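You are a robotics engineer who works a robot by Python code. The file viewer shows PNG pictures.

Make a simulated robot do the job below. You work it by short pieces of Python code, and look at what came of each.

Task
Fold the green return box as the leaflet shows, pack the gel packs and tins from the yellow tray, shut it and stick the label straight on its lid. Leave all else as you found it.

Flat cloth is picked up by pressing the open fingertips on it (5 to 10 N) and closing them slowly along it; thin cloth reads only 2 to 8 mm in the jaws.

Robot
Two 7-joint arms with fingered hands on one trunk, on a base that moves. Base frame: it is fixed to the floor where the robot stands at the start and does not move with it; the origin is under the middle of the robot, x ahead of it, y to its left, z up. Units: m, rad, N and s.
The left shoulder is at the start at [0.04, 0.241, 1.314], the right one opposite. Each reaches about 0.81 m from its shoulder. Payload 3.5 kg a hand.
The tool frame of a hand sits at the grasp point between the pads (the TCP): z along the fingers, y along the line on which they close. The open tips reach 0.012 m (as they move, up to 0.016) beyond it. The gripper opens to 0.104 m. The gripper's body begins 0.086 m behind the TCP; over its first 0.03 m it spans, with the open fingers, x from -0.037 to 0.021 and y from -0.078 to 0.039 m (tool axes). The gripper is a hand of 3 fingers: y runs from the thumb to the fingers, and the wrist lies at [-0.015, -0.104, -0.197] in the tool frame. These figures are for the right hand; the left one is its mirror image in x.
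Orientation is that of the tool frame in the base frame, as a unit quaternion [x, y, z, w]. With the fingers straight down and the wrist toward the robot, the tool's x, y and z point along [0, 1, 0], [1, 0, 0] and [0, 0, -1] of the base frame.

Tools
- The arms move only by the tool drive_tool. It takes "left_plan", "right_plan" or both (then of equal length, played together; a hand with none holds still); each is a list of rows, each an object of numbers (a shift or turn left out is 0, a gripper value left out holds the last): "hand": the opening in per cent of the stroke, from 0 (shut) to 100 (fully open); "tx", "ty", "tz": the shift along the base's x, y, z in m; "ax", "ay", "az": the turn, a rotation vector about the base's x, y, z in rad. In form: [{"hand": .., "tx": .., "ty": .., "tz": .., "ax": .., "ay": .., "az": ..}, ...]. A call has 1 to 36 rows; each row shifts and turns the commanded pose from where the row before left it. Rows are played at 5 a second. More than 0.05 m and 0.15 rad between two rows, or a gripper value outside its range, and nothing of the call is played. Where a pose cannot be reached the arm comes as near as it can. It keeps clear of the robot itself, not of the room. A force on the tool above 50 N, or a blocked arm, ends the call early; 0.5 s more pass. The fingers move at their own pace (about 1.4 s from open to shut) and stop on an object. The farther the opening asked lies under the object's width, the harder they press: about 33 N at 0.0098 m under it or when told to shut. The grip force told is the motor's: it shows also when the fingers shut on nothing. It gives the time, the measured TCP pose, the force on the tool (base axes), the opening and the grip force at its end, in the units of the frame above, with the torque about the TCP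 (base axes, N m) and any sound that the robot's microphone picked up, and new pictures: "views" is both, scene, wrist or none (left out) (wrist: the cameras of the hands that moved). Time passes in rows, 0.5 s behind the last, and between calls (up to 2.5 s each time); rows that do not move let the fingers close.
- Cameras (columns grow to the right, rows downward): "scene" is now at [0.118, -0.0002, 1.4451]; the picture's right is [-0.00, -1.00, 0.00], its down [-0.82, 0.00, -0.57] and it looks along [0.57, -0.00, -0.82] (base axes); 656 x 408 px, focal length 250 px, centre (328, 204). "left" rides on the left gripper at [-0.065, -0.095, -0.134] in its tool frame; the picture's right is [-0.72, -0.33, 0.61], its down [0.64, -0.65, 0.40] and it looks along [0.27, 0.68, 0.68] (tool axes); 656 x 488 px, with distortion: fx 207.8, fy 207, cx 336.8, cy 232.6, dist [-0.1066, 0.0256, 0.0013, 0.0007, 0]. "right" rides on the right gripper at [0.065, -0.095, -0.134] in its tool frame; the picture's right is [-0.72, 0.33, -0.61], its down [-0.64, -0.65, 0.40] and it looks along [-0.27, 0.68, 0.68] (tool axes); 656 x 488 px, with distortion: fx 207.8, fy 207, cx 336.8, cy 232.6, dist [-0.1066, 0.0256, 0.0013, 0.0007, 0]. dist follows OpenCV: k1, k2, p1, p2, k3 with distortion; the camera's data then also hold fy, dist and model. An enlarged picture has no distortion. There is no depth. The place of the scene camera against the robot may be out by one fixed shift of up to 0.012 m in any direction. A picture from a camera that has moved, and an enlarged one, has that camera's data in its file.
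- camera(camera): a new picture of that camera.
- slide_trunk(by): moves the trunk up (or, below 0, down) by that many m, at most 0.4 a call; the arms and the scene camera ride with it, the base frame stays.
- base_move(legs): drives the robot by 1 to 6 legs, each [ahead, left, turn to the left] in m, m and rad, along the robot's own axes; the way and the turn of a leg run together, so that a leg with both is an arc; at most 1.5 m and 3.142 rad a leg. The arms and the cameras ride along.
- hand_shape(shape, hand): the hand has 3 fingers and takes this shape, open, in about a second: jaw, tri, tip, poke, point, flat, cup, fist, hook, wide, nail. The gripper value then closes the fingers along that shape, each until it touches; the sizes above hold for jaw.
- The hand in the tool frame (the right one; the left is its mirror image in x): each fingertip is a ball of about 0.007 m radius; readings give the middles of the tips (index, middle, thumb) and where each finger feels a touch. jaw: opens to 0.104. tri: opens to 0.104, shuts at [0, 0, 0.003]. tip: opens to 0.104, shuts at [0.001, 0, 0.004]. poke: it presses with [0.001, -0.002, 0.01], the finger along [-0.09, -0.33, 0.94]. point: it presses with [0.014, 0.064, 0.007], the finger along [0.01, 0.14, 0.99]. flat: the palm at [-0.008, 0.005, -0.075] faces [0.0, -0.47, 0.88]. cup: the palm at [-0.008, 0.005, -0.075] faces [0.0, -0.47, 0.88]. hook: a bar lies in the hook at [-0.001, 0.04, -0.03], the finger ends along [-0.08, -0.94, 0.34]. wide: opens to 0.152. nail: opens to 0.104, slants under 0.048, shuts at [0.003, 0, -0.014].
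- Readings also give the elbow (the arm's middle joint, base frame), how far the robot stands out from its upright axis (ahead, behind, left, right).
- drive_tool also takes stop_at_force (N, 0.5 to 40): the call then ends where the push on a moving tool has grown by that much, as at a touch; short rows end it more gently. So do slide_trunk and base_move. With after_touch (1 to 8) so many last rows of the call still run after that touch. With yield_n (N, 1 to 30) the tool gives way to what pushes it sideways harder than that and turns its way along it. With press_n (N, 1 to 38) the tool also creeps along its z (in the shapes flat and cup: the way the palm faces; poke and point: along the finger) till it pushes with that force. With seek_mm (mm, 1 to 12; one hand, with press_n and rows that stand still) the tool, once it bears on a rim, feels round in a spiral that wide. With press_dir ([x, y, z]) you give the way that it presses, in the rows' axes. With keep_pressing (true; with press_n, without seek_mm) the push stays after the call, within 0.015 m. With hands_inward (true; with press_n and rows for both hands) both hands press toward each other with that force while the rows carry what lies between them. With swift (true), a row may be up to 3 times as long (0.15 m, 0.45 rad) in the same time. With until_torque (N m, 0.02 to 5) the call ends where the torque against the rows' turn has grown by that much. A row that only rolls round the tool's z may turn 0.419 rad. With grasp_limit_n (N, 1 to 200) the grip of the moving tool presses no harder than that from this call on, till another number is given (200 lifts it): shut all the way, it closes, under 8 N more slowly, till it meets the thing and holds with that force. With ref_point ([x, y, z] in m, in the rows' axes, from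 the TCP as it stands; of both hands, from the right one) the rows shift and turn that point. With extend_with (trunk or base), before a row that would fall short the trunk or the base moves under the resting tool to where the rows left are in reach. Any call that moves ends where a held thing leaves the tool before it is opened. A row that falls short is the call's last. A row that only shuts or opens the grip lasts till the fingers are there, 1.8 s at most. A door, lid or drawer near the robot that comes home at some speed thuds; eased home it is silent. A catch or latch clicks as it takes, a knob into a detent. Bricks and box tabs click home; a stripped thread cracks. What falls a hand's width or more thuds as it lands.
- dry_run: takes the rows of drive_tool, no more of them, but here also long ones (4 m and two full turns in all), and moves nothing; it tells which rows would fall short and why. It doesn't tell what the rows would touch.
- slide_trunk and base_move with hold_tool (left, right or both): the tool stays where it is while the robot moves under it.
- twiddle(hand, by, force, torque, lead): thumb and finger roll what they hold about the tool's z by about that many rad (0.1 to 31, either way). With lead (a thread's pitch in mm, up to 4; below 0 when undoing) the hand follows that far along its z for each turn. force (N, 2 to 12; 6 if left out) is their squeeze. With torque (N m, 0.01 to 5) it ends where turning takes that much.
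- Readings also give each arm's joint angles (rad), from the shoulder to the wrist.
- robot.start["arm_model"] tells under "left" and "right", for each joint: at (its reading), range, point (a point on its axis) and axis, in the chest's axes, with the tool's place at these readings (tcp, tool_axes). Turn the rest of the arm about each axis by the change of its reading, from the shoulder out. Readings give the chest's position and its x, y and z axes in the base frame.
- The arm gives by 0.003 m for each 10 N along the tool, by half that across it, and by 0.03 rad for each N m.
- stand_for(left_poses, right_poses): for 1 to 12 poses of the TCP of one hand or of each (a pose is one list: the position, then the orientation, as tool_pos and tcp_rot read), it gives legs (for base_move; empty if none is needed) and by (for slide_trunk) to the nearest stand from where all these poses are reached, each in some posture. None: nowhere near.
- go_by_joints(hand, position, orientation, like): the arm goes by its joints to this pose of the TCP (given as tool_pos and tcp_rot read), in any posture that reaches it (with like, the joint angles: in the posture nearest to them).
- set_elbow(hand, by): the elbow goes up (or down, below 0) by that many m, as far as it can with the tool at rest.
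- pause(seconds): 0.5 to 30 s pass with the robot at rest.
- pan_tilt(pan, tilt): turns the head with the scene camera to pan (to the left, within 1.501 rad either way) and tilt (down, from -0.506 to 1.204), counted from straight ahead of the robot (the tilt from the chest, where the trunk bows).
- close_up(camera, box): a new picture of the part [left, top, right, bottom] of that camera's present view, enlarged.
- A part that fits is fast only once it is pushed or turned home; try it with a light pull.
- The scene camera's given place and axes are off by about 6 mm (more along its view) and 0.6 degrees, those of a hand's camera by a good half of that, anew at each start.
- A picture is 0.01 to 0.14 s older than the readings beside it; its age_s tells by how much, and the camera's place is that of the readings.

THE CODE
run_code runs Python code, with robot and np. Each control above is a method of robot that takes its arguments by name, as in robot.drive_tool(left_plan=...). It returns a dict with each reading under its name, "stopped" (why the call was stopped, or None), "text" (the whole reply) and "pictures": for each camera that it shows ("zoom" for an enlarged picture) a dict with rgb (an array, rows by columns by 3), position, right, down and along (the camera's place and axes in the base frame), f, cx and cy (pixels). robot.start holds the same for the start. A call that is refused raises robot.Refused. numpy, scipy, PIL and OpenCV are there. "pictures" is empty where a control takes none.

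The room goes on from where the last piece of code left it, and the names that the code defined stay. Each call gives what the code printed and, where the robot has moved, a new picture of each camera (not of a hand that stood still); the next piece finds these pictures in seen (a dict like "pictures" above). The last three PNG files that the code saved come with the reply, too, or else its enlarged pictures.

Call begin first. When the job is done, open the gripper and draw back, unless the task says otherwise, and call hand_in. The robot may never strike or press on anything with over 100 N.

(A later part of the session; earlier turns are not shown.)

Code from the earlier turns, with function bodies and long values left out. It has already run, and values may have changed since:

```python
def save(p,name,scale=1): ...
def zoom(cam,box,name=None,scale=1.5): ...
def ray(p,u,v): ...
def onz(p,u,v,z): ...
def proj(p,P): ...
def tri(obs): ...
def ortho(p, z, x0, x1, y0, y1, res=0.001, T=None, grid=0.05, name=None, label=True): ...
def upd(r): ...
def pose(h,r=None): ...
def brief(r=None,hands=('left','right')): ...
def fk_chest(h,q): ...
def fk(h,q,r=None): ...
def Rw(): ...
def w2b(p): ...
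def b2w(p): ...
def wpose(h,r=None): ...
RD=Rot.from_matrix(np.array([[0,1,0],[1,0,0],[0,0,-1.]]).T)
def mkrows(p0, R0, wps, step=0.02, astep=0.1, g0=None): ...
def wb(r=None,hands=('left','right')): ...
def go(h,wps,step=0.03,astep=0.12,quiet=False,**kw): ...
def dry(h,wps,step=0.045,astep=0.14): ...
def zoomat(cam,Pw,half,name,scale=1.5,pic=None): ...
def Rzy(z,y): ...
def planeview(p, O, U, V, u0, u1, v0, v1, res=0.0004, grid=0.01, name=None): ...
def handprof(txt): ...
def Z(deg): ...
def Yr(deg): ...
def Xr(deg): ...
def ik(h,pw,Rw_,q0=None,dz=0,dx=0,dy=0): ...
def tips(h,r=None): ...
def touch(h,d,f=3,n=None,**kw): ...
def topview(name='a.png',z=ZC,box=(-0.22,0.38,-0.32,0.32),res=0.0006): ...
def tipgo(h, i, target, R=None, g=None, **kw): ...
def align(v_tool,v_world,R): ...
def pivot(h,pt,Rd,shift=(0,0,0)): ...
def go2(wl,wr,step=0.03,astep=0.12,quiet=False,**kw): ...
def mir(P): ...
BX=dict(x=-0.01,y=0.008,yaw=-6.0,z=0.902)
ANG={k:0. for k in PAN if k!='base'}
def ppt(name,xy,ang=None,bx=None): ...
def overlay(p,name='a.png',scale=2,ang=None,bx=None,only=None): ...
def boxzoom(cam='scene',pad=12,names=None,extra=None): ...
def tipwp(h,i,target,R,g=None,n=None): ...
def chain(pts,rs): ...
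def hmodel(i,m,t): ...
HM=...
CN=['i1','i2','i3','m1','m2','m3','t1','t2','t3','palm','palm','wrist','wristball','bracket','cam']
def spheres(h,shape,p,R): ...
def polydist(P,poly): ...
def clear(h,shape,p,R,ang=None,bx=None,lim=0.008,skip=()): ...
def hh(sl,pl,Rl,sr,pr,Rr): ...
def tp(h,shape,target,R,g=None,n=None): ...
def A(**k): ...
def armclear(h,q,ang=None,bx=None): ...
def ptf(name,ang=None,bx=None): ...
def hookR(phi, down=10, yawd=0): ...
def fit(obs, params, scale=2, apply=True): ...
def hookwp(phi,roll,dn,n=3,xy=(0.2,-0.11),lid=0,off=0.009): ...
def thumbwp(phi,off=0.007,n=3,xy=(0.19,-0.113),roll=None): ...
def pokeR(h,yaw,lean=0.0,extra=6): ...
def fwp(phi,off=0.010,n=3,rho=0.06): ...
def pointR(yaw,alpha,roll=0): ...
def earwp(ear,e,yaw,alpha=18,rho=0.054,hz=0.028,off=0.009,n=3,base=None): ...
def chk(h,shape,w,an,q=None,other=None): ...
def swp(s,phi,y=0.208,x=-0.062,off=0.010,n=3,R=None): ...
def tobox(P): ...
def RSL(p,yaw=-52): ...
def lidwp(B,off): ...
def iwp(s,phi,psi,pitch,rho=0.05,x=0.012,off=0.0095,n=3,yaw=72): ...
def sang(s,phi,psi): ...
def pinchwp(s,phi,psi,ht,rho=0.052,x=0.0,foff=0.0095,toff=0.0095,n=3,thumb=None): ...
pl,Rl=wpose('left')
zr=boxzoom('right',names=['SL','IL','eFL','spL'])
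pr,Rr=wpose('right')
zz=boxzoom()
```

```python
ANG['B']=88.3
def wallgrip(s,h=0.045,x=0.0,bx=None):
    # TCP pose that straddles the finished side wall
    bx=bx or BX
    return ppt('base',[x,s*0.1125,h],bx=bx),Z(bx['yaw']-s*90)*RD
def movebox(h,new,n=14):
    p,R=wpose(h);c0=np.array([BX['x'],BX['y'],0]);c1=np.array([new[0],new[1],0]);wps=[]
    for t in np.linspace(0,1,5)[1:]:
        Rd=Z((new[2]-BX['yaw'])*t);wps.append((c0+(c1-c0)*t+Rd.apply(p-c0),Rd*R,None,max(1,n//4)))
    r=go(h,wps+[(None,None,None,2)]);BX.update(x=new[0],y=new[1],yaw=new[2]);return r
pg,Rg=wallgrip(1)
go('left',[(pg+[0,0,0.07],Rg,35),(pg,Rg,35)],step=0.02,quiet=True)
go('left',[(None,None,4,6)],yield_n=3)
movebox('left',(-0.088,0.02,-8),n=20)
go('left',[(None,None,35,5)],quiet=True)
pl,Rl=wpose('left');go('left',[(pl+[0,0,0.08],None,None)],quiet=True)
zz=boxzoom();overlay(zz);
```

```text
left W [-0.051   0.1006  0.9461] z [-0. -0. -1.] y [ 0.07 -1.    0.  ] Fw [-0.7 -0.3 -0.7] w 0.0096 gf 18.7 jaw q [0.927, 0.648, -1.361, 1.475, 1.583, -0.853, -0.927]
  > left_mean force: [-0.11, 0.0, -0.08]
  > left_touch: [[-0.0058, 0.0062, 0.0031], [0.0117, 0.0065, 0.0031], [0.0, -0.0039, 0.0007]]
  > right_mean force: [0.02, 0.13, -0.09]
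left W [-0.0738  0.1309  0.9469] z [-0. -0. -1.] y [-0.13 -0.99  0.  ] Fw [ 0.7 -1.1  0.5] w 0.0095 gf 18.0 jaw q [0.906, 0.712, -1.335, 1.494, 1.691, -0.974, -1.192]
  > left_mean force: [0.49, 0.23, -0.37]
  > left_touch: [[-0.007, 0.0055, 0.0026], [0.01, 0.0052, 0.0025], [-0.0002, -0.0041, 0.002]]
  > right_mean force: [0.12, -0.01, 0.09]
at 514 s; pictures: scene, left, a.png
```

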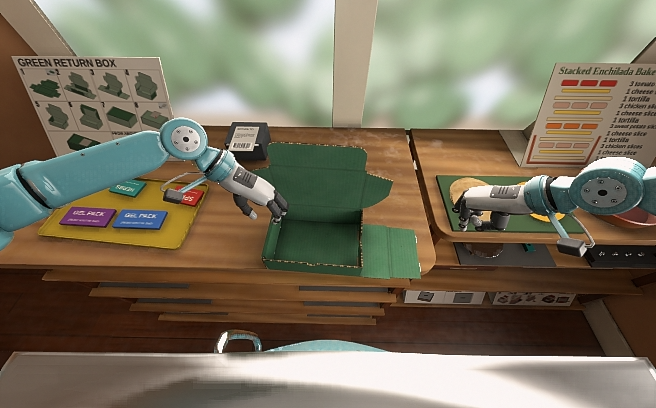

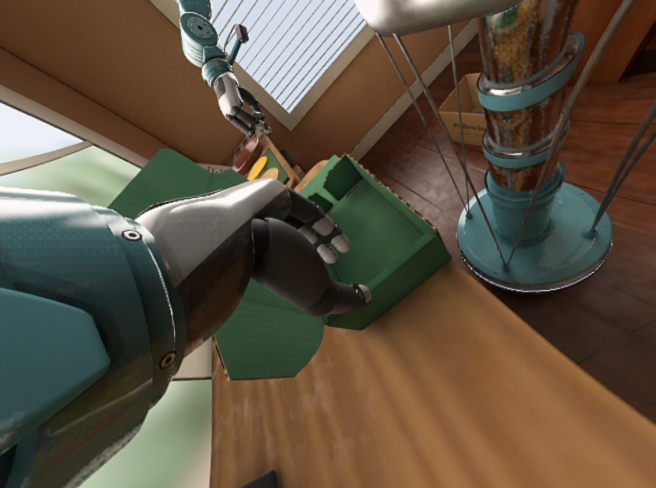

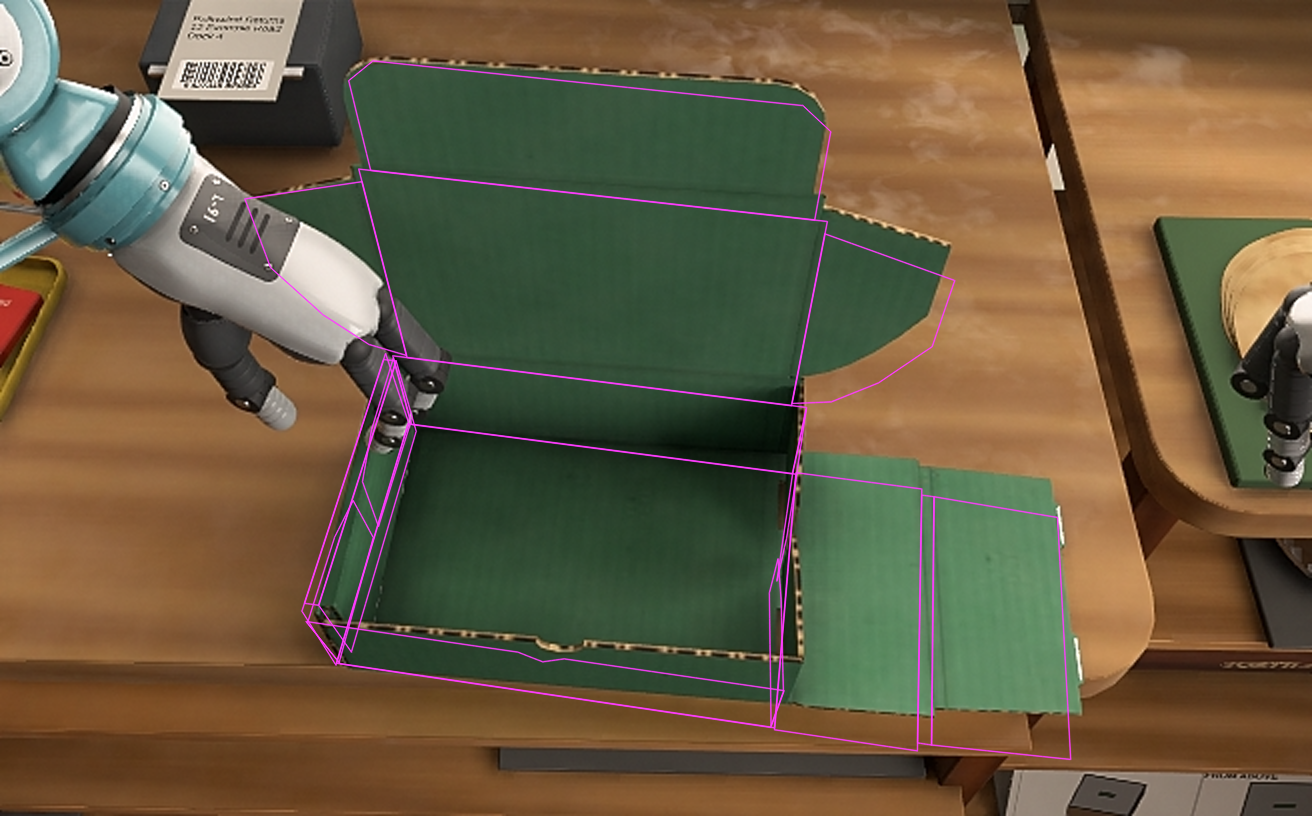

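```python
fit([(zz,'IR',(.068,-.263),(1050,478)),(zz,'IR',(-.068,-.263),(1081,712)),(zz,'SR',(.075,-.187),(918,459)),(zz,'SR',(-.075,-.187),(920,713)),(zz,'F',(-.1455,.113),(320,624)),(zz,'F',(-.1455,-.113),(802,659)),(zz,'B',(.143,-.113),(803,378)),(zz,'dR',(.258,-.166),(950,244)),(zz,'lid',(.287,.105),(352,166))],['x','y','yaw','SR','B','F'])
overlay(zz)
zr=boxzoom('right',names=['SR','IR','eFR','F','base']);overlay(zr,'b.png',1.5);
print(ppt('IR',[-0.068,-0.263]),ppt('SR',[-0.075,-0.187]))
```

```text
{'x': -0.0796, 'y': 0.0169, 'yaw': -4.384, 'SR': -0.5097, 'B': 88.1559, 'F': 84.7062} res px [-1.  0. -3. -0. -2. -1. 10. -1.  1. -2. -2.  2. -1.  3. -3.  2.  1. -2.]
[-0.1675 -0.2401  0.9007] [-0.1687 -0.1638  0.9014]
at 514 s; pictures: a.png, b.png
```

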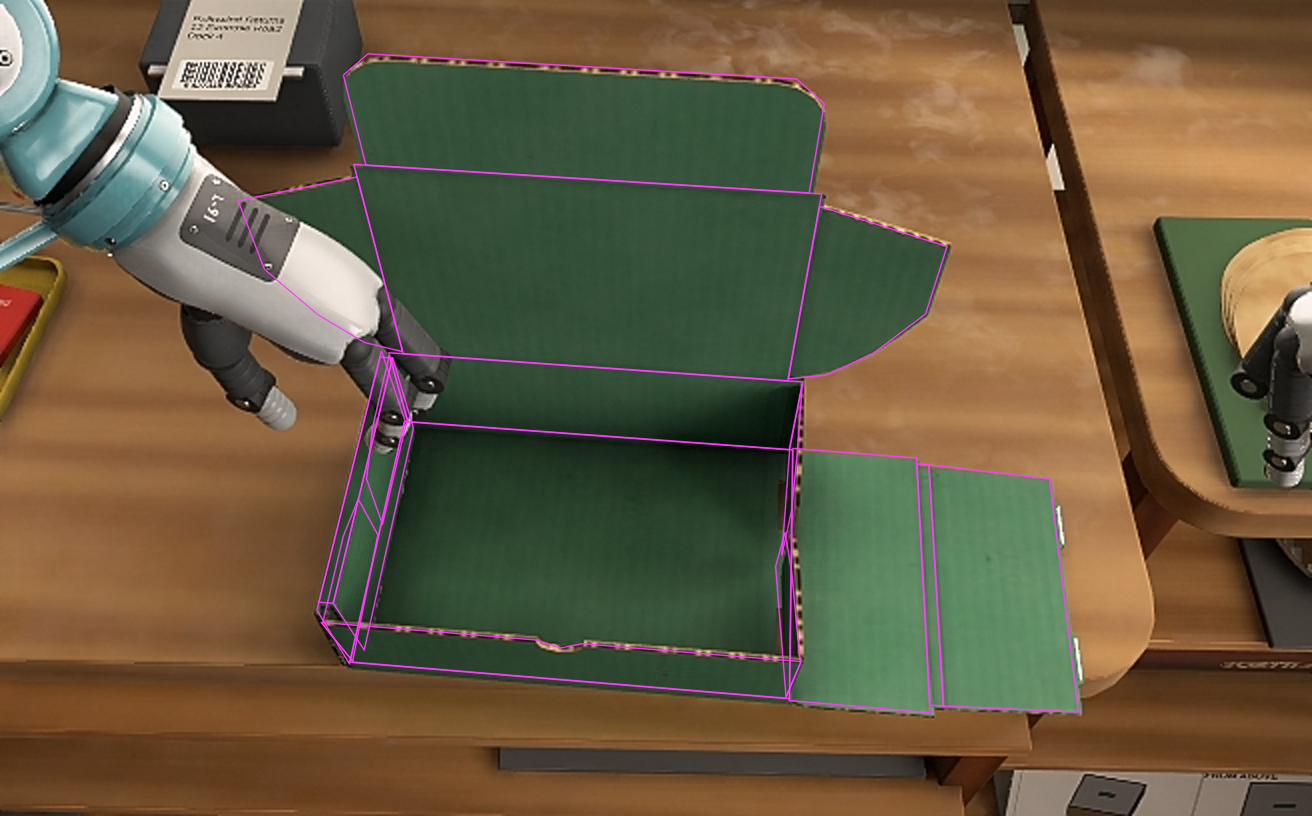

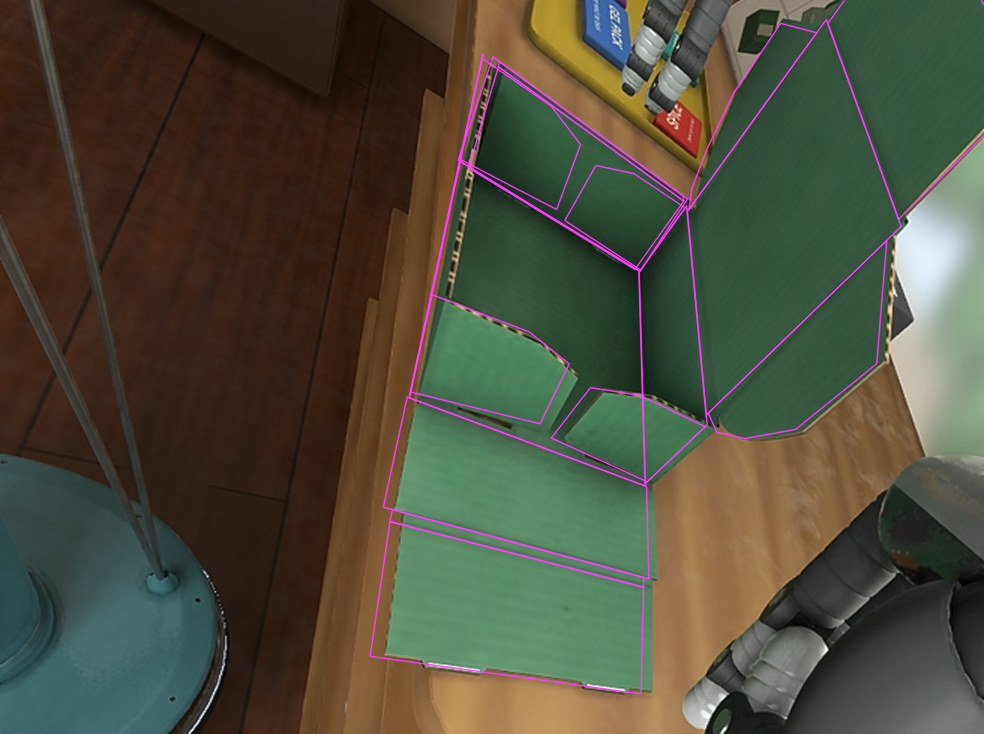

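```python
import inspect
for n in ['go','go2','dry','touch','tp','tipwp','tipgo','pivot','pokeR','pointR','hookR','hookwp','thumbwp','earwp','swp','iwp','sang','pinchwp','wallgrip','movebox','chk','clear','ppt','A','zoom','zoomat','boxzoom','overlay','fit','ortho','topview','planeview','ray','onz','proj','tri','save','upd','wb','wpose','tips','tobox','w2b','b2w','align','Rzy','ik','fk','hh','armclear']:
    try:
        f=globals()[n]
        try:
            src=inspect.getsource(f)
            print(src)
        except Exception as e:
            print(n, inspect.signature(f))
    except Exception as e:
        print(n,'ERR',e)
print(BX,ANG)
print(wpose('left'),wpose('right'))
```

```text
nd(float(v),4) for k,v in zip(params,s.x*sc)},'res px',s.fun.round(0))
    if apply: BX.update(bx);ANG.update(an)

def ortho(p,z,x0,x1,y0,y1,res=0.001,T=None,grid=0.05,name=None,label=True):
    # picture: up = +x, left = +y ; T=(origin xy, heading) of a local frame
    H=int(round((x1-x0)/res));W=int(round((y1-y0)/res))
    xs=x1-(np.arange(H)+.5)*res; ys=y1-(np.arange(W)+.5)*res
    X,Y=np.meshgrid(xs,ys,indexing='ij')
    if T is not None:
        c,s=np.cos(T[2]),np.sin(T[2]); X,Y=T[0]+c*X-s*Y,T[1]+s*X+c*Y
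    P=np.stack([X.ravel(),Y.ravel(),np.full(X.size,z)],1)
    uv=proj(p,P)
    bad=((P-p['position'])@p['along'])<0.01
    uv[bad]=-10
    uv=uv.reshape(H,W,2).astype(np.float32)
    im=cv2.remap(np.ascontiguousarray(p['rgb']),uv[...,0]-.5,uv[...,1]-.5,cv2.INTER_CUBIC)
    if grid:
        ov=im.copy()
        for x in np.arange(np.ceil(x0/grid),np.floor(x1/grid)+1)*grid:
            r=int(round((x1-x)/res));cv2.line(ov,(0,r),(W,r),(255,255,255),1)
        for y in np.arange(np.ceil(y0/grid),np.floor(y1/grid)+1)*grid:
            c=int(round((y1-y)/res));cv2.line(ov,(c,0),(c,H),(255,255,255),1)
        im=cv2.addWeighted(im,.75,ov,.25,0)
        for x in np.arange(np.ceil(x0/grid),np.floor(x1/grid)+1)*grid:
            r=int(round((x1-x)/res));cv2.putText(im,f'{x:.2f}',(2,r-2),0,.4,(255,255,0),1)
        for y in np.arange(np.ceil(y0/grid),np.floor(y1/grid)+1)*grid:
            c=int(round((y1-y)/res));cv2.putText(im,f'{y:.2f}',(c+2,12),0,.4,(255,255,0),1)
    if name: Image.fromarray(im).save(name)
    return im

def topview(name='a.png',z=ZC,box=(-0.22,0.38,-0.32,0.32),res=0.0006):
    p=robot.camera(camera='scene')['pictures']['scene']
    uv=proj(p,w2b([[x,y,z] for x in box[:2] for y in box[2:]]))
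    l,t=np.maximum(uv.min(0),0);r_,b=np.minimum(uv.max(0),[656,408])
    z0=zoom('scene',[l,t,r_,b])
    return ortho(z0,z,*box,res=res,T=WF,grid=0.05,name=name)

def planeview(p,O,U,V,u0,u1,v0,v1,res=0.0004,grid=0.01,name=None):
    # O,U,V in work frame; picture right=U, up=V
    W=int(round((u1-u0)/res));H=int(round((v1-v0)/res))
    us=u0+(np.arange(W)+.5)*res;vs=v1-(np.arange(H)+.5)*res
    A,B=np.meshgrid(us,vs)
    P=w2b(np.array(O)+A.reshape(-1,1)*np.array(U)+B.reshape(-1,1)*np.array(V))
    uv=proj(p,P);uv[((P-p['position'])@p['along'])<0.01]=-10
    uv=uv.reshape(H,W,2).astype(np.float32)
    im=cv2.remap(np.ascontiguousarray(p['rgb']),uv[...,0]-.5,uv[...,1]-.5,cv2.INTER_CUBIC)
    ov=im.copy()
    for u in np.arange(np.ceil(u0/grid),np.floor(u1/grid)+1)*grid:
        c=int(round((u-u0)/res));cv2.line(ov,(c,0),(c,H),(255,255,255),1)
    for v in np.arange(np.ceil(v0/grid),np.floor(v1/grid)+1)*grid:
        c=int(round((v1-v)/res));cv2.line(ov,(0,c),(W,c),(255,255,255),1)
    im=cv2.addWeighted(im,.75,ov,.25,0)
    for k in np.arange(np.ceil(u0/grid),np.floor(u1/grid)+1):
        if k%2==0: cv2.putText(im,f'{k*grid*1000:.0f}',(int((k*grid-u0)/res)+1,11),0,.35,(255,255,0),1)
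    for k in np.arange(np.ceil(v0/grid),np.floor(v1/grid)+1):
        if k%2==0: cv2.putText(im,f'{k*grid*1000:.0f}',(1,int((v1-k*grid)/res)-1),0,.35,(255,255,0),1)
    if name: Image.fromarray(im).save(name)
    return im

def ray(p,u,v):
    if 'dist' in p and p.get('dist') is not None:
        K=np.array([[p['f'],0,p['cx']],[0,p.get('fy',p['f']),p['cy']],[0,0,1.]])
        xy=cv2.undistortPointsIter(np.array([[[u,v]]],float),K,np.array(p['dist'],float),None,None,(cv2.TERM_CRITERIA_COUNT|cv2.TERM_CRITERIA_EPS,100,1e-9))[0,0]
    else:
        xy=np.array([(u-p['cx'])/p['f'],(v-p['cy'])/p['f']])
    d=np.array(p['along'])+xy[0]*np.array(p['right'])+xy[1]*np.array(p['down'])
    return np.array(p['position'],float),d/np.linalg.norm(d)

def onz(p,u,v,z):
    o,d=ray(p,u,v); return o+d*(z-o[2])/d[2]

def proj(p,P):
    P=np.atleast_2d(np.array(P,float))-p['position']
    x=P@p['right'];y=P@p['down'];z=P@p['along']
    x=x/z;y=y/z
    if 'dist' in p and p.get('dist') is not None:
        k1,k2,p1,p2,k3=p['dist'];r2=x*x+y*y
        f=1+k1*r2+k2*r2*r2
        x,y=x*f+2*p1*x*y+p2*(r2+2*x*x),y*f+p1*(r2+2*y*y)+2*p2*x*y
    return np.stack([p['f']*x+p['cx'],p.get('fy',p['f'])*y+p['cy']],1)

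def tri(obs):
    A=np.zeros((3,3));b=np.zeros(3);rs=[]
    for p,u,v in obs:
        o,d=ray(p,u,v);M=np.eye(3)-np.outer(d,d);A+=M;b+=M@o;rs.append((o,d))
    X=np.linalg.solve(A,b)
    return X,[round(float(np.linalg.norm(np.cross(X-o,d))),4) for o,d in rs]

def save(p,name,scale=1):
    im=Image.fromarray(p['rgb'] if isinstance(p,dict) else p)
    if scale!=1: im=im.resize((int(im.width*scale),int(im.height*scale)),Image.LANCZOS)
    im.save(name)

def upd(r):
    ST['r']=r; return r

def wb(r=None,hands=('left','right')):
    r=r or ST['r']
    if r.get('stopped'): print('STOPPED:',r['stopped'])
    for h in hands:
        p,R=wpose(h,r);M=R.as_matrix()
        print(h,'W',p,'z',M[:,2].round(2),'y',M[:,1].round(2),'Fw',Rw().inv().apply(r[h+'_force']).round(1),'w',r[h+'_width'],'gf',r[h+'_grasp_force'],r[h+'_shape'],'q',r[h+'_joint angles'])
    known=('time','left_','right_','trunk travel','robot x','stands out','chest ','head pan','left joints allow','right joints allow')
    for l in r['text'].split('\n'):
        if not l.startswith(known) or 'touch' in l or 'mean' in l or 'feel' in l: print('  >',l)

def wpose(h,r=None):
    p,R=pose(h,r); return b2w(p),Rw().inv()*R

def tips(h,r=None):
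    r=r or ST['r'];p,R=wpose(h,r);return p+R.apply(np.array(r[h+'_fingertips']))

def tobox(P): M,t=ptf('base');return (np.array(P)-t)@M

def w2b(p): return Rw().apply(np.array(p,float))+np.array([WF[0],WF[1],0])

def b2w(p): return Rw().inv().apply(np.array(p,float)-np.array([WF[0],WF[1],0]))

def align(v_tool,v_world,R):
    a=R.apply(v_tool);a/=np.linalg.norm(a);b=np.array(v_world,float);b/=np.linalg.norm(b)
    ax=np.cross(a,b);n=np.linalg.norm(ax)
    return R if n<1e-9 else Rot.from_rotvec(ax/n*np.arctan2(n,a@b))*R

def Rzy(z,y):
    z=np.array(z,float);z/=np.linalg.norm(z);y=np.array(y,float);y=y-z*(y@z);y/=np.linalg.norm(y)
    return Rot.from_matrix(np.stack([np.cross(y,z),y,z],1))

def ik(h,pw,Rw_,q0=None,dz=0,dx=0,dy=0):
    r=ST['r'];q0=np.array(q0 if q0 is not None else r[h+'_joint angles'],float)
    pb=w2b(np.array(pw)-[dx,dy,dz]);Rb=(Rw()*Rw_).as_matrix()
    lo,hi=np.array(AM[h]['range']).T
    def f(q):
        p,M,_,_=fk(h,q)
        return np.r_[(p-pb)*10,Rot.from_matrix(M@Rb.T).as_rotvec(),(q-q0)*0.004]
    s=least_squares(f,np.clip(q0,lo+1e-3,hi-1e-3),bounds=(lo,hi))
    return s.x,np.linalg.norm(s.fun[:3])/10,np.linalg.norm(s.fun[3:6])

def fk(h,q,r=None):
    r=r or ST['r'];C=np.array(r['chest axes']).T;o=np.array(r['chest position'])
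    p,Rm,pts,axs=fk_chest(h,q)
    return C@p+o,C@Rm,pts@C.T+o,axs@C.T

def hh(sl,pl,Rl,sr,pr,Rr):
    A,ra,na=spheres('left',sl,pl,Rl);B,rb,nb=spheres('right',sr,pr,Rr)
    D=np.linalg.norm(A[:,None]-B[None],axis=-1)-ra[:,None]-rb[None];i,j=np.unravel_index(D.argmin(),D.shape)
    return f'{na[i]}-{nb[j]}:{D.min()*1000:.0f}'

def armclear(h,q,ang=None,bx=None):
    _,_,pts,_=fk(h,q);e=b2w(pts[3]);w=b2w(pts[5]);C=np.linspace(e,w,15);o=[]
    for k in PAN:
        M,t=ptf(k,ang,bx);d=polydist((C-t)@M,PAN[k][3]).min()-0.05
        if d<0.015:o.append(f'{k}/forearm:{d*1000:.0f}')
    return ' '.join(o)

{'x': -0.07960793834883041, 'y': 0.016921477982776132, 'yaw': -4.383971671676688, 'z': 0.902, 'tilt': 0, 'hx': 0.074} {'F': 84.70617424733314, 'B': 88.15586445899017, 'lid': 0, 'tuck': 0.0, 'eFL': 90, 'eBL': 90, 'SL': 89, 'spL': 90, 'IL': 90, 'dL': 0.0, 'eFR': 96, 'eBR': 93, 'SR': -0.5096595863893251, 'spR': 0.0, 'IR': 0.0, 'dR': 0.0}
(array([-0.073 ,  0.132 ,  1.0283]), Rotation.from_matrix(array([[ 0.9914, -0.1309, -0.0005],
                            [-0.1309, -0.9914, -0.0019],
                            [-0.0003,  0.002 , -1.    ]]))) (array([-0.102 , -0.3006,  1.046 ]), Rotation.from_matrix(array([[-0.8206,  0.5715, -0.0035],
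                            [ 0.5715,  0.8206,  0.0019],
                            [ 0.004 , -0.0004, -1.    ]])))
at 514 s; pictures: none, as the robot has not moved
```

```python
p=robot.camera(camera='scene')['pictures']['scene'];save(p,'a.png',1.6)
z=boxzoom('scene');overlay(z,'b.png')
pr=robot.camera(camera='right')['pictures']['right'];overlay(pr,'c.png')
```

```text
at 514 s; pictures: a.png, b.png, c.png
```

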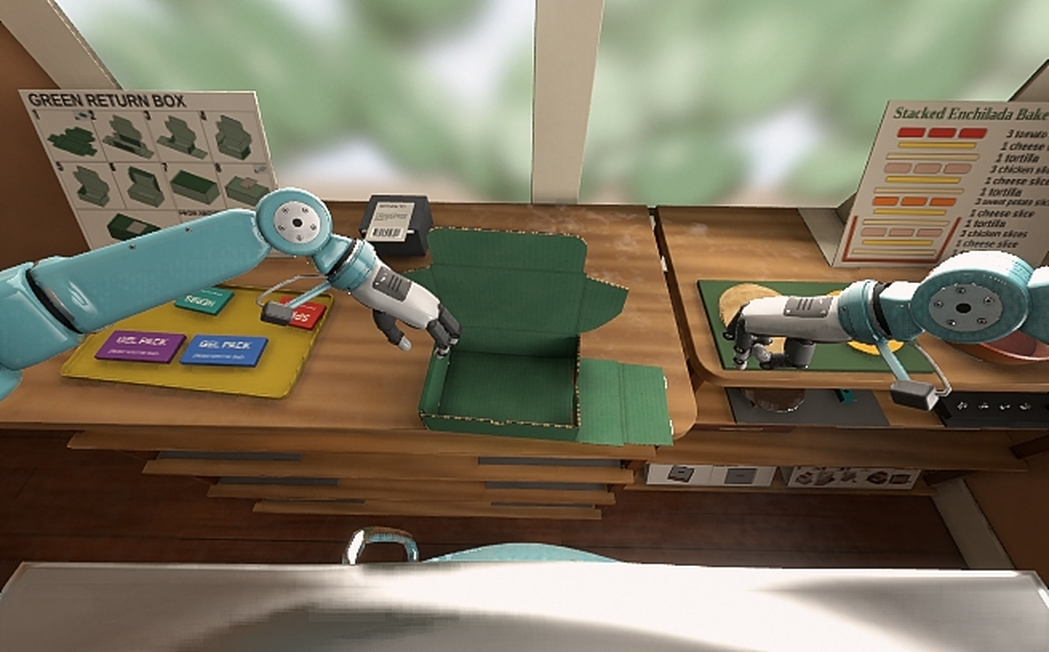

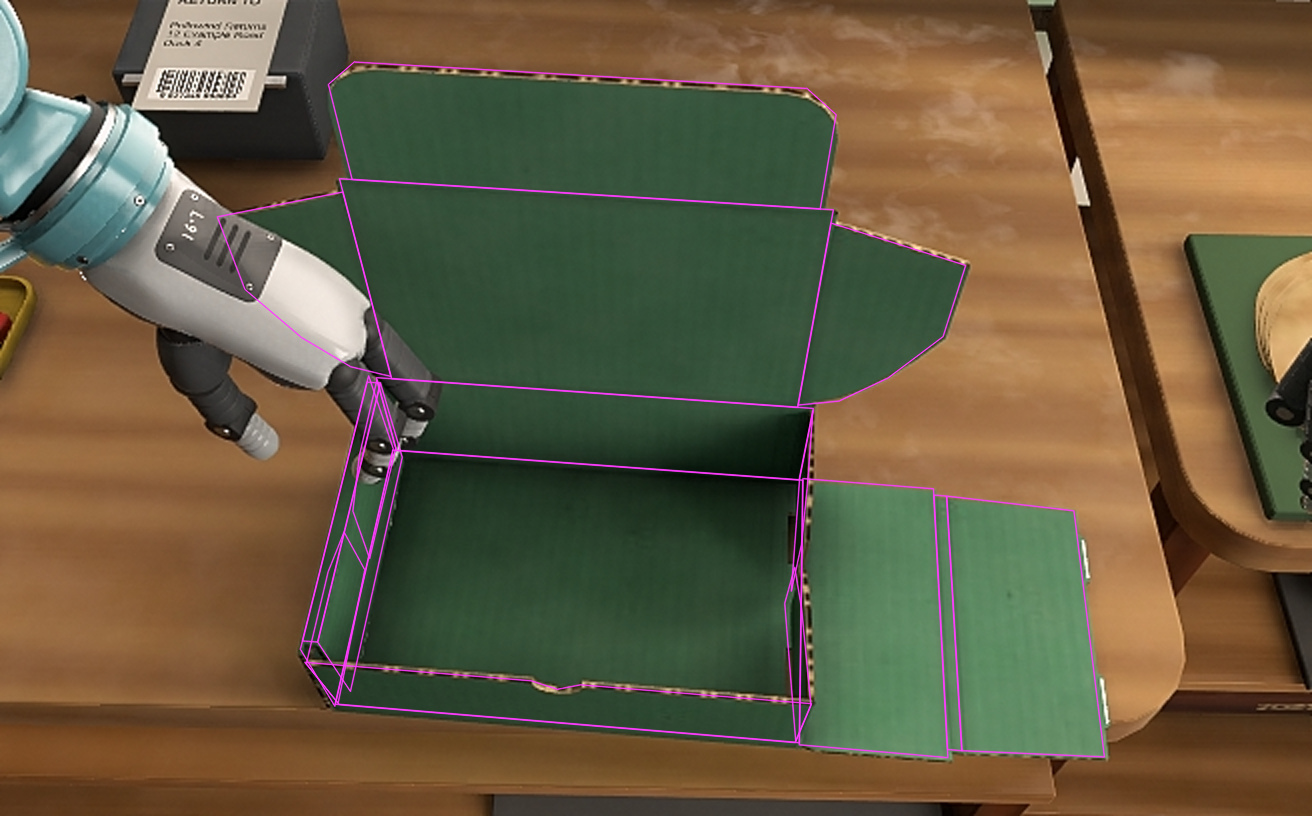

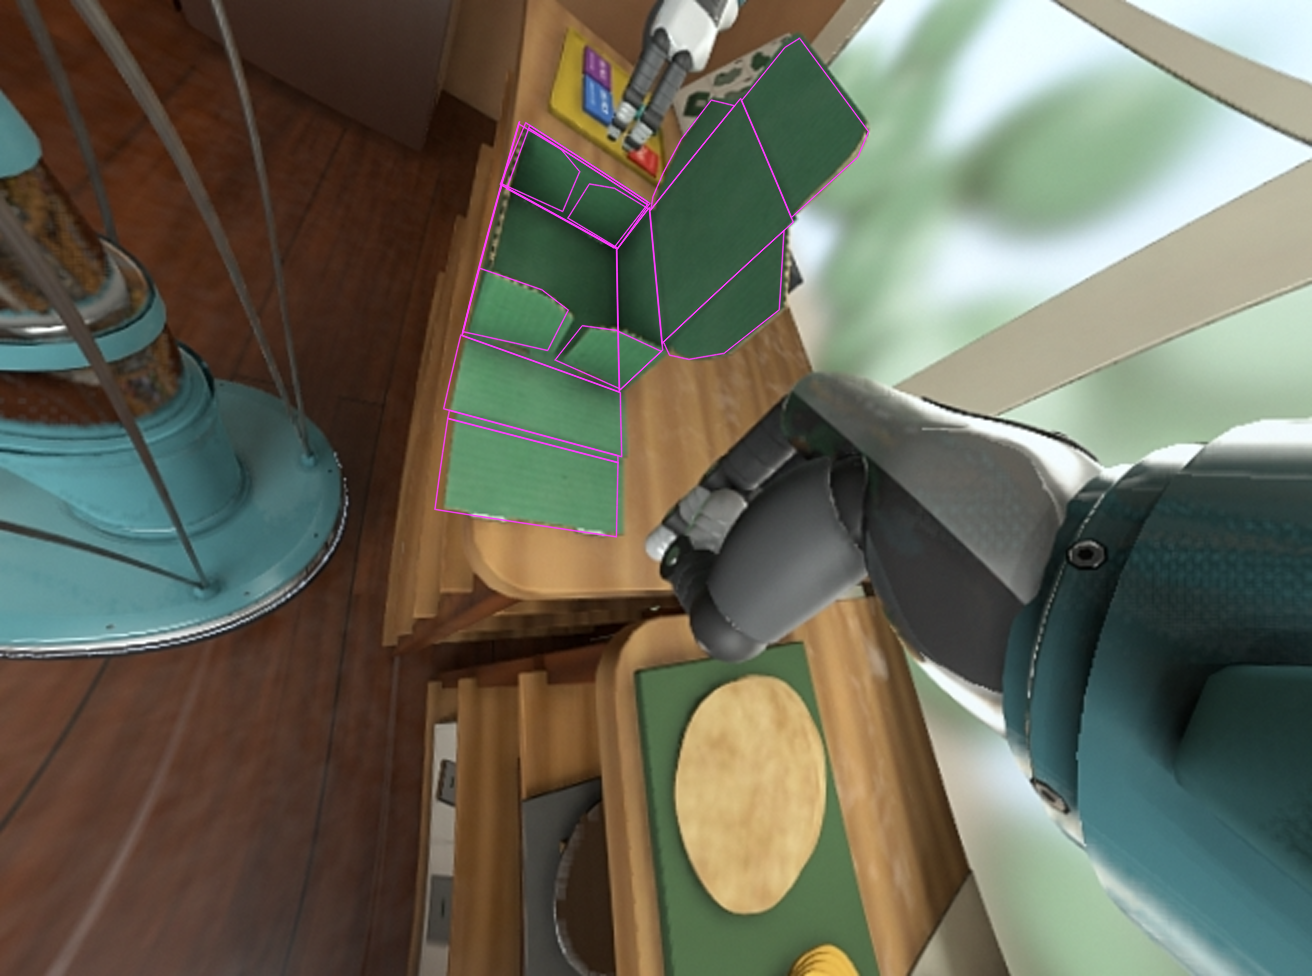

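```python
pg,Rg=wallgrip(1)
print(clear('left',('jaw',35),pg,Rg))
go('left',[(pg+[0,0,0.05],Rg,35),(pg,Rg,35)],step=0.015,stop_at_force=6)
go('left',[(None,None,4,8)],yield_n=3)
```

```text
left W [-0.0736  0.1282  0.9463] z [-0. -0. -1.] y [-0.08 -1.    0.  ] Fw [ 0.2 -0.4 -0.5] w 0.0362 gf 0.1 jaw q [0.899, 0.717, -1.332, 1.513, 1.662, -0.946, -1.126]
left W [-0.0734  0.1282  0.9465] z [-0. -0. -1.] y [-0.08 -1.    0.  ] Fw [0.5 0.4 0. ] w 0.0094 gf 18.0 jaw q [0.899, 0.717, -1.332, 1.513, 1.66, -0.946, -1.126]
  > left_mean force: [0.17, 0.04, 0.09]
  > left_touch: [[-0.0062, 0.0063, 0.003], [0.0098, 0.005, 0.0027], [0.0006, -0.0045, 0.0023]]
  > right_mean force: [-0.03, 0.06, -0.15]
at 520 s; pictures: scene, left
```

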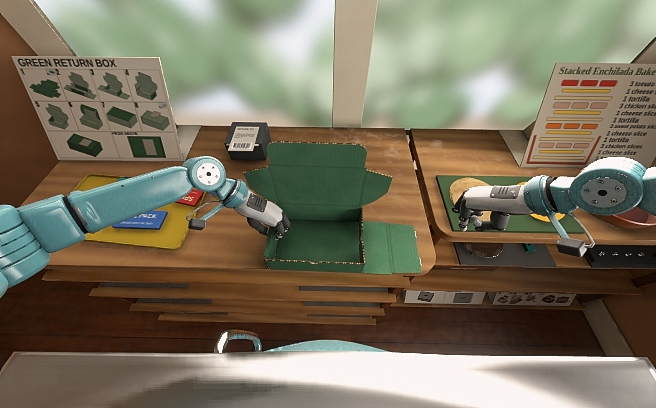

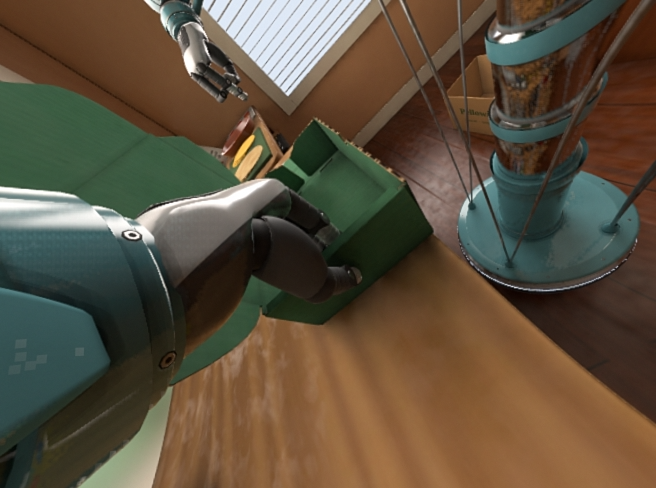

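```python
movebox('left',(-0.086,0.022,-12.5),n=16)
go('left',[(None,None,35,4)],quiet=True)
p,R=wpose('left');go('left',[(p+[0,0,0.085],R,35)],step=0.02)
z=boxzoom('scene');overlay(z,'b.png')
pr=robot.camera(camera='right')['pictures']['right'];overlay(pr,'c.png')
```

```text
left W [-0.0623  0.1329  0.9455] z [-0.01 -0.   -1.  ] y [-0.22 -0.98  0.01] Fw [-1.4  0.6  1. ] w 0.0083 gf 13.6 jaw q [0.925, 0.653, -1.312, 1.382, 1.733, -1.07, -1.326]
  > left_mean force: [-0.16, 0.46, 0.02]
  > left_touch: [[-0.0054, 0.0073, 0.0041], [0.0101, 0.0058, 0.0034], [-0.0001, -0.0039, 0.0022]]
  > right_mean force: [-0.26, -0.27, -0.12]
left W [-0.0634  0.1313  1.0314] z [-0. -0. -1.] y [-0.22 -0.98  0.  ] Fw [ 0.6  0.8 -0.2] w 0.0363 gf 0.1 jaw q [1.047, 0.745, -1.285, 1.59, 1.759, -1.161, -1.147]
at 527 s; pictures: scene, left, b.png, c.png
```

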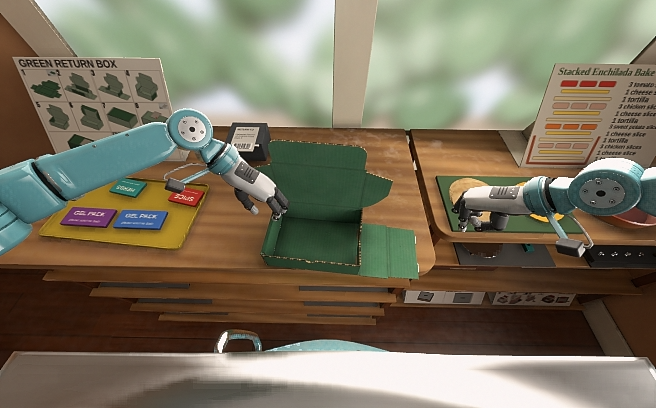

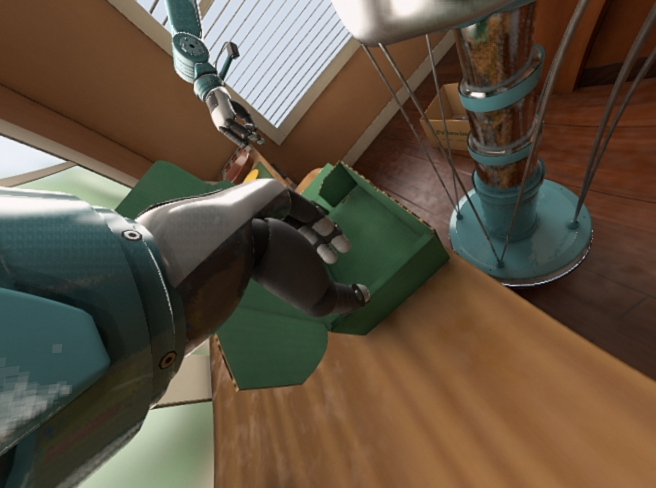

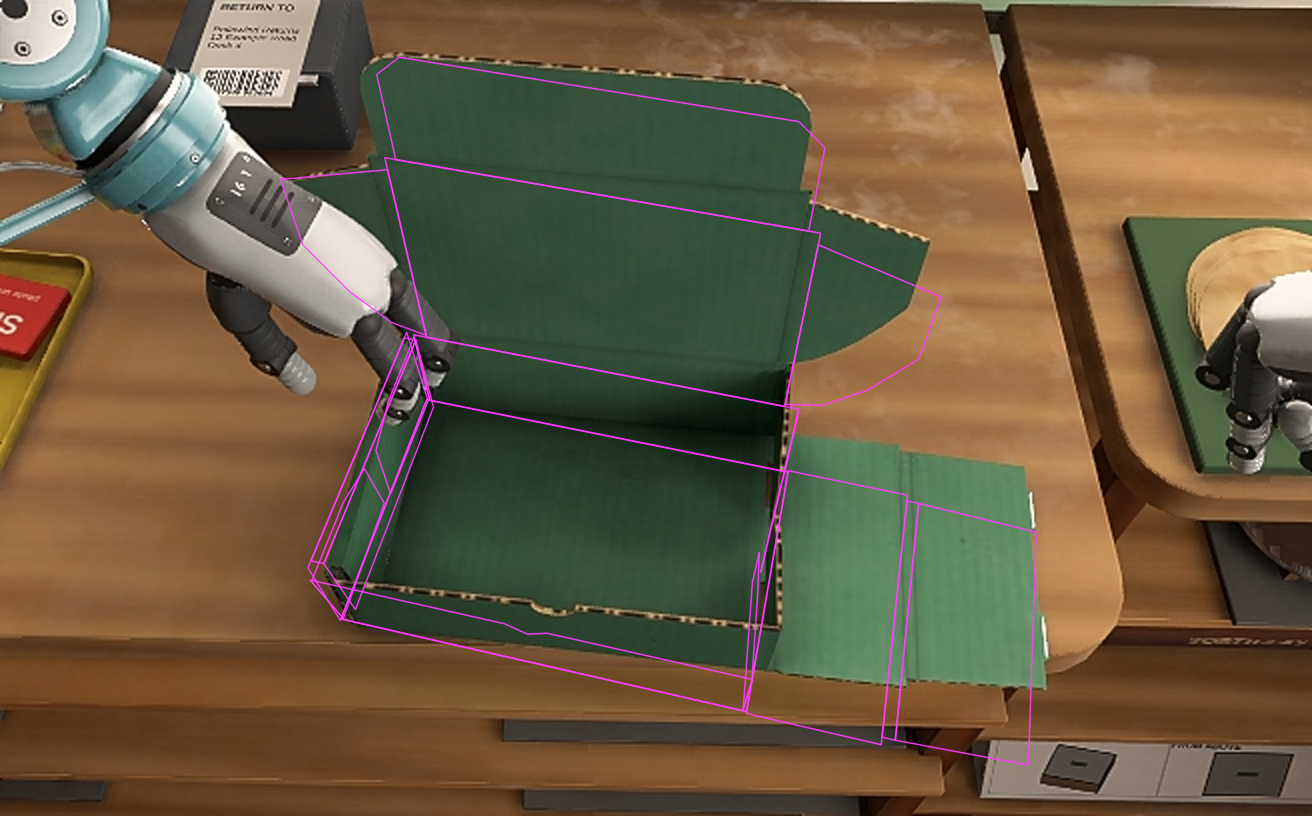

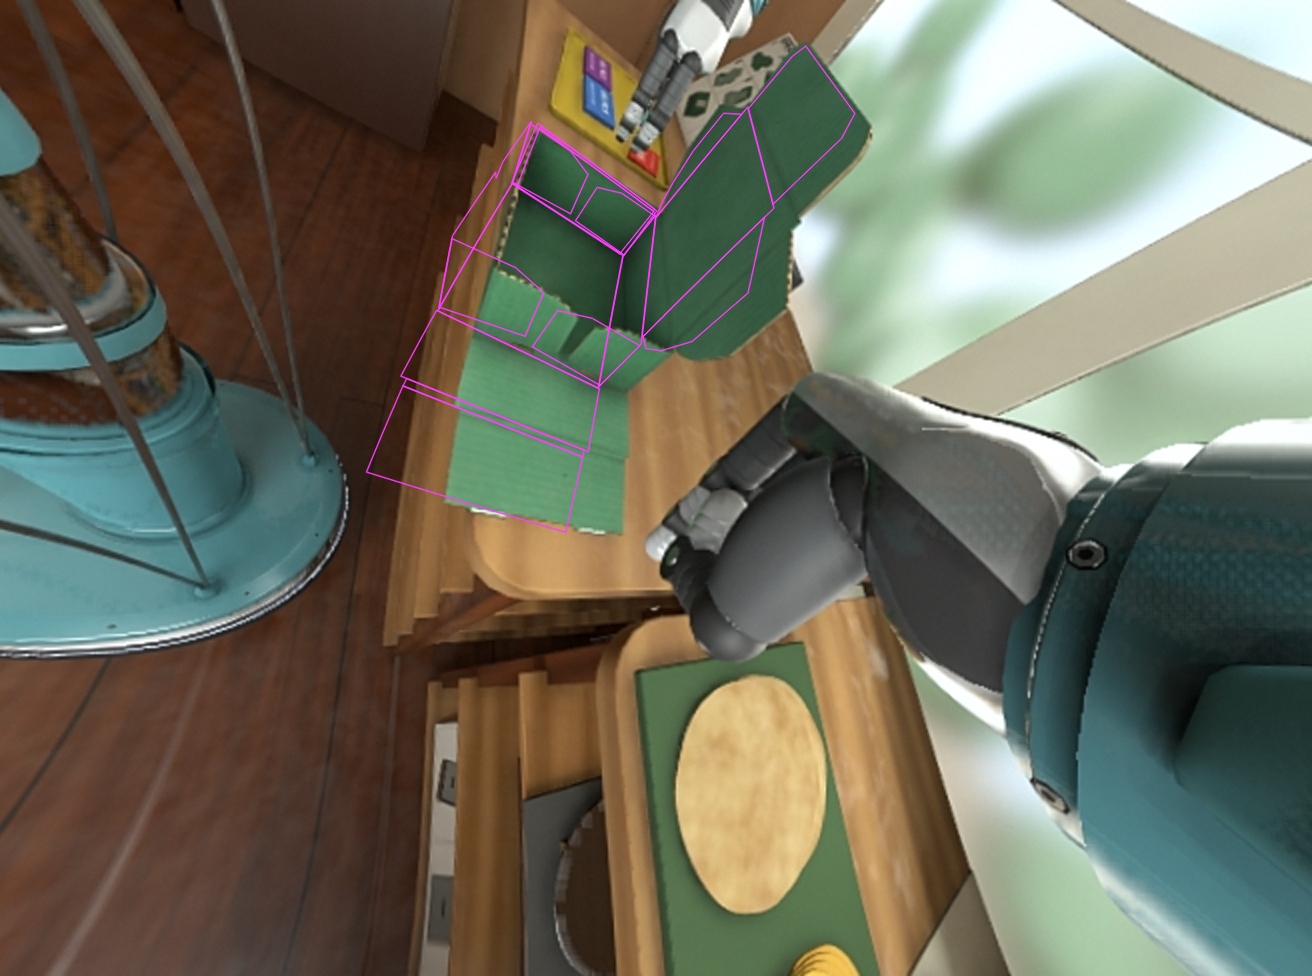

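```python
fit([(z,'IR',(0.068,-0.263),(1023,467)),(z,'IR',(-0.068,-0.263),(1045,688)),(z,'F',(-0.1455,-0.113),(780,627)),(z,'lid',(0.287,-0.105),(810,192)),(z,'lid',(0.287,0.105),(370,156)),(z,'F',(-0.1455,0.113),(332,578))],['x','y','yaw','F','B'])
overlay(z,'b.png')
for yaw in (20,45,70,90):
  for lean in (0,-0.2):
    R=pokeR('right',yaw,lean,-6)
    w=tp('right','poke',ppt('base',[-0.066,-0.075,0.04]),R)
    print(yaw,lean,end=' ');chk('right','poke',w,ANG,other=('jaw',35))
```

```text
{'x': -0.0738, 'y': 0.0179, 'yaw': -5.9984, 'F': 86.8182, 'B': 88.3999} res px [ 1.  0. -1. -0.  0. -0. -1.  0.  0. -0.  0.  0.]
20 0 [-0.152 -0.052  0.945] [ 0.82  0.53 -1.88  2.08  2.86  1.35 -1.39] ikerr 0.0 0.0 | F/i3:3 F/m2:4 F/m3:3 F/t2:3 F/t3:-1  | m1-i1:137
20 -0.2 [-0.151 -0.052  0.946] [-0.33 -0.17 -0.42  2.08  2.86  1.1  -3.  ] ikerr 0.001 0.05 | F/i3:3 F/t2:-3 F/t3:-2  | m1-palm:131
45 0 [-0.15  -0.054  0.945] [ 1.38  0.42 -2.47  2.07  2.79  0.97 -1.02] ikerr 0.0 0.0 | F/i2:7 F/i3:3 F/t2:1 F/t3:-2  | m1-i1:135
45 -0.2 [-0.15  -0.054  0.945] [ 1.53  0.34 -2.57  2.03  2.86  0.76 -0.77] ikerr 0.0 0.01 | F/i3:3 F/t2:-5 F/t3:-4  | m1-i1:129
70 0 [-0.148 -0.055  0.945] [ 1.51  0.43 -2.55  1.93  2.38  0.49 -0.85] ikerr 0.0 0.0 | F/i2:5 F/i3:3 F/t2:-6 F/t3:-5 eFR/t2:3  | m1-palm:133
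70 -0.2 [-0.148 -0.055  0.945] [ 1.5   0.46 -2.49  1.84  2.19  0.26 -0.5 ] ikerr 0.0 0.0 | F/i3:3 F/t2:-7 F/t3:-6 eFR/t2:3  | m1-palm:127
90 0 [-0.146 -0.055  0.945] [ 1.16  0.67 -1.95  1.75  1.9  -0.25 -0.88] ikerr 0.0 0.0 | F/i2:3 F/i3:3 F/t2:-5 F/t3:-4 eFR/t2:-3 eFR/t3:6  | m1-palm:126
90 -0.2 [-0.146 -0.055  0.945] [ 1.07  0.65 -1.81  1.61  2.16 -0.46 -1.02] ikerr 0.0 0.0 | F/i2:7 F/i3:3 F/t2:0 F/t3:1 eFR/t2:-2 eFR/t3:6  | m1-palm:123
at 527 s; pictures: b.png
```

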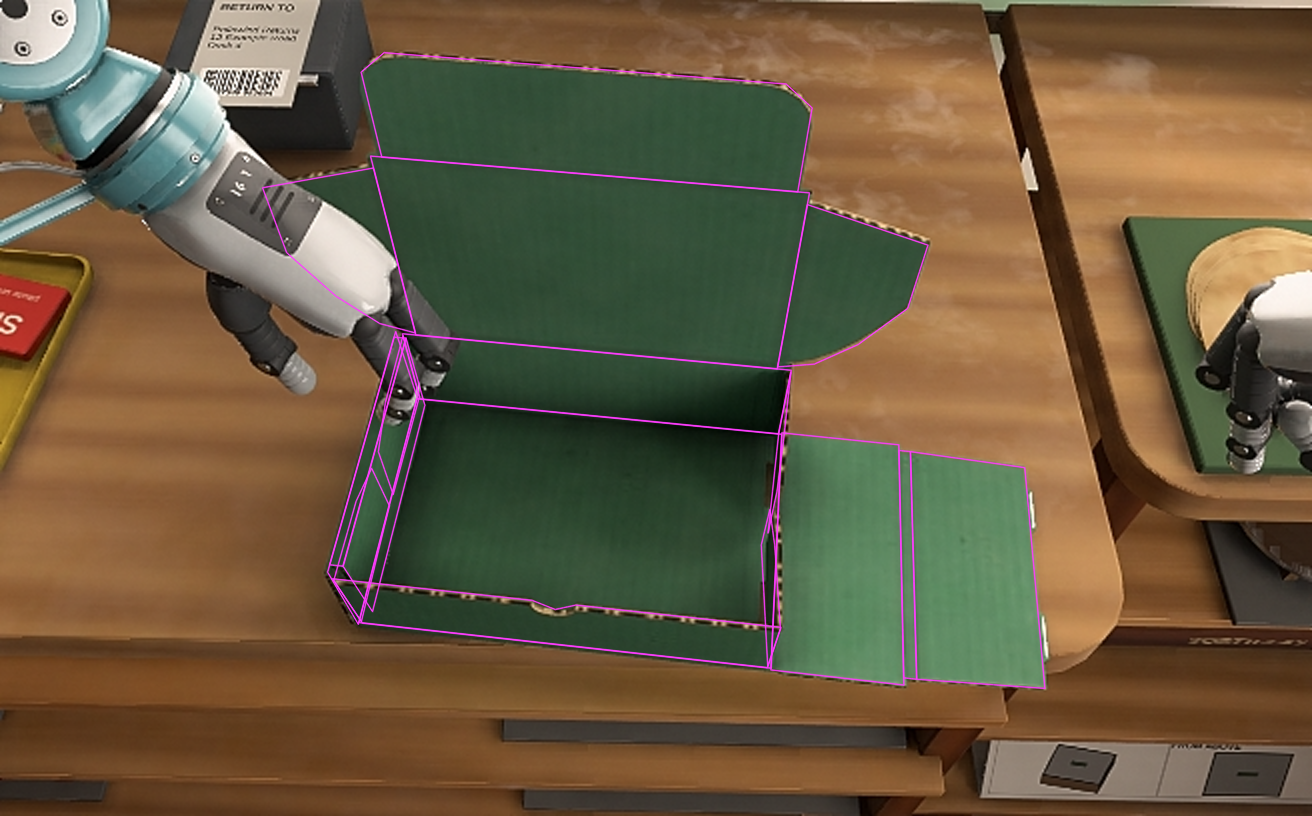

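```python
for yaw in (55,70,85):
  for pitch in (35,50,65):
    R=Z(yaw+BX['yaw'])*Yr(pitch)*RD
    w=tp('right','flat',ppt('base',[-0.05,-0.07,0.055]),R)
    print(yaw,pitch,end=' ');chk('right','flat',w,ANG,other=('jaw',35))
print(HM['flat'])
print(CN)
```

```text
55 35 [-0.202 -0.111  1.004] [ 1.65  0.33 -2.21  2.06  1.26 -0.99  0.96] ikerr 0.0 0.0 | F/i2:4 F/i3:1  | m1-palm:141
55 50 [-0.191 -0.099  1.027] [ 1.81  0.05 -2.34  1.79  1.85 -0.97  0.65] ikerr 0.0 0.0 | F/i2:7 F/i3:2  | m1-palm:114
55 65 [-0.178 -0.084  1.045] [ 1.71 -0.11 -2.3   1.42  2.1  -1.3   0.42] ikerr 0.0 0.0 | F/i3:4  | palm-wristball:75
70 35 [-0.182 -0.127  1.004] [ 1.69  0.34 -2.25  2.02  1.32 -0.92  0.63] ikerr 0.0 0.0 | F/i2:3 F/i3:-1  | m1-m1:144
70 50 [-0.176 -0.113  1.027] [ 1.8   0.05 -2.33  1.79  1.78 -1.01  0.44] ikerr 0.0 0.0 | F/i2:5 F/i3:0  | m1-palm:117
70 65 [-0.167 -0.095  1.045] [ 1.73 -0.15 -2.31  1.45  2.01 -1.32  0.26] ikerr 0.0 0.0 | F/i2:6 F/i3:1  | palm-wristball:70
85 35 [-0.16  -0.138  1.004] [ 1.73  0.32 -2.29  1.97  1.39 -0.86  0.3 ] ikerr 0.0 0.0 | F/i2:4 F/i3:-1  | m1-palm:143
85 50 [-0.157 -0.123  1.027] [ 1.8   0.05 -2.32  1.79  1.71 -1.03  0.22] ikerr 0.0 0.0 | F/i2:5 F/i3:0  | m1-palm:116
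85 65 [-0.153 -0.102  1.045] [ 1.74 -0.18 -2.32  1.51  1.9  -1.31  0.12] ikerr 0.0 0.0 | F/i2:4 F/i3:0  | palm-wristball:70
[(array([ 0.009,  0.033, -0.085]), array([ 0.01 ,  0.066, -0.05 ]), 0.008), (array([ 0.01 ,  0.066, -0.05 ]), array([ 0.01 ,  0.085, -0.033]), 0.0075), (array([ 0.01 ,  0.085, -0.033]), array([ 0.01 ,  0.095, -0.022]), 0.007), (array([-0.011,  0.033, -0.085]), array([-0.011,  0.074, -0.053]), 0.008), (array([-0.011,  0.074, -0.053]), array([-0.011,  0.092, -0.033]), 0.0075), (array([-0.011,  0.092, -0.033]), array([-0.011,  0.105, -0.017]), 0.007), (array([ 0.006, -0.025, -0.092]), array([ 0.035,  0.01 , -0.075]), 0.013), (array([ 0.035,  0.01 , -0.075]), array([ 0.045,  0.038, -0.058]), 0.0085), (array([ 0.045,  0.038, -0.058]), array([ 0.048,  0.054, -0.046]), 0.0075), (array([-0.013,  0.027, -0.087]), array([-0.013, -0.045, -0.118]), 0.015), (array([ 0.005,  0.027, -0.087]), array([ 0.005, -0.045, -0.118]), 0.015), (array([-0.015, -0.062, -0.148]), array([-0.015, -0.104, -0.197]), 0.038), (array([-0.015, -0.104, -0.197]), array([-0.015 , -0.1041, -0.197 ]), 0.052), (array([ 0.068, -0.103, -0.142]), array([ 0.   , -0.08 , -0.165]), 0.012), (array([ 0.068, -0.103, -0.142]), array([ 0.068 , -0.1031, -0.142 ]), 0.02)]
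['i1', 'i2', 'i3', 'm1', 'm2', 'm3', 't1', 't2', 't3', 'palm', 'palm', 'wrist', 'wristball', 'bracket', 'cam']
at 527 s; pictures: none, as the robot has not moved
```

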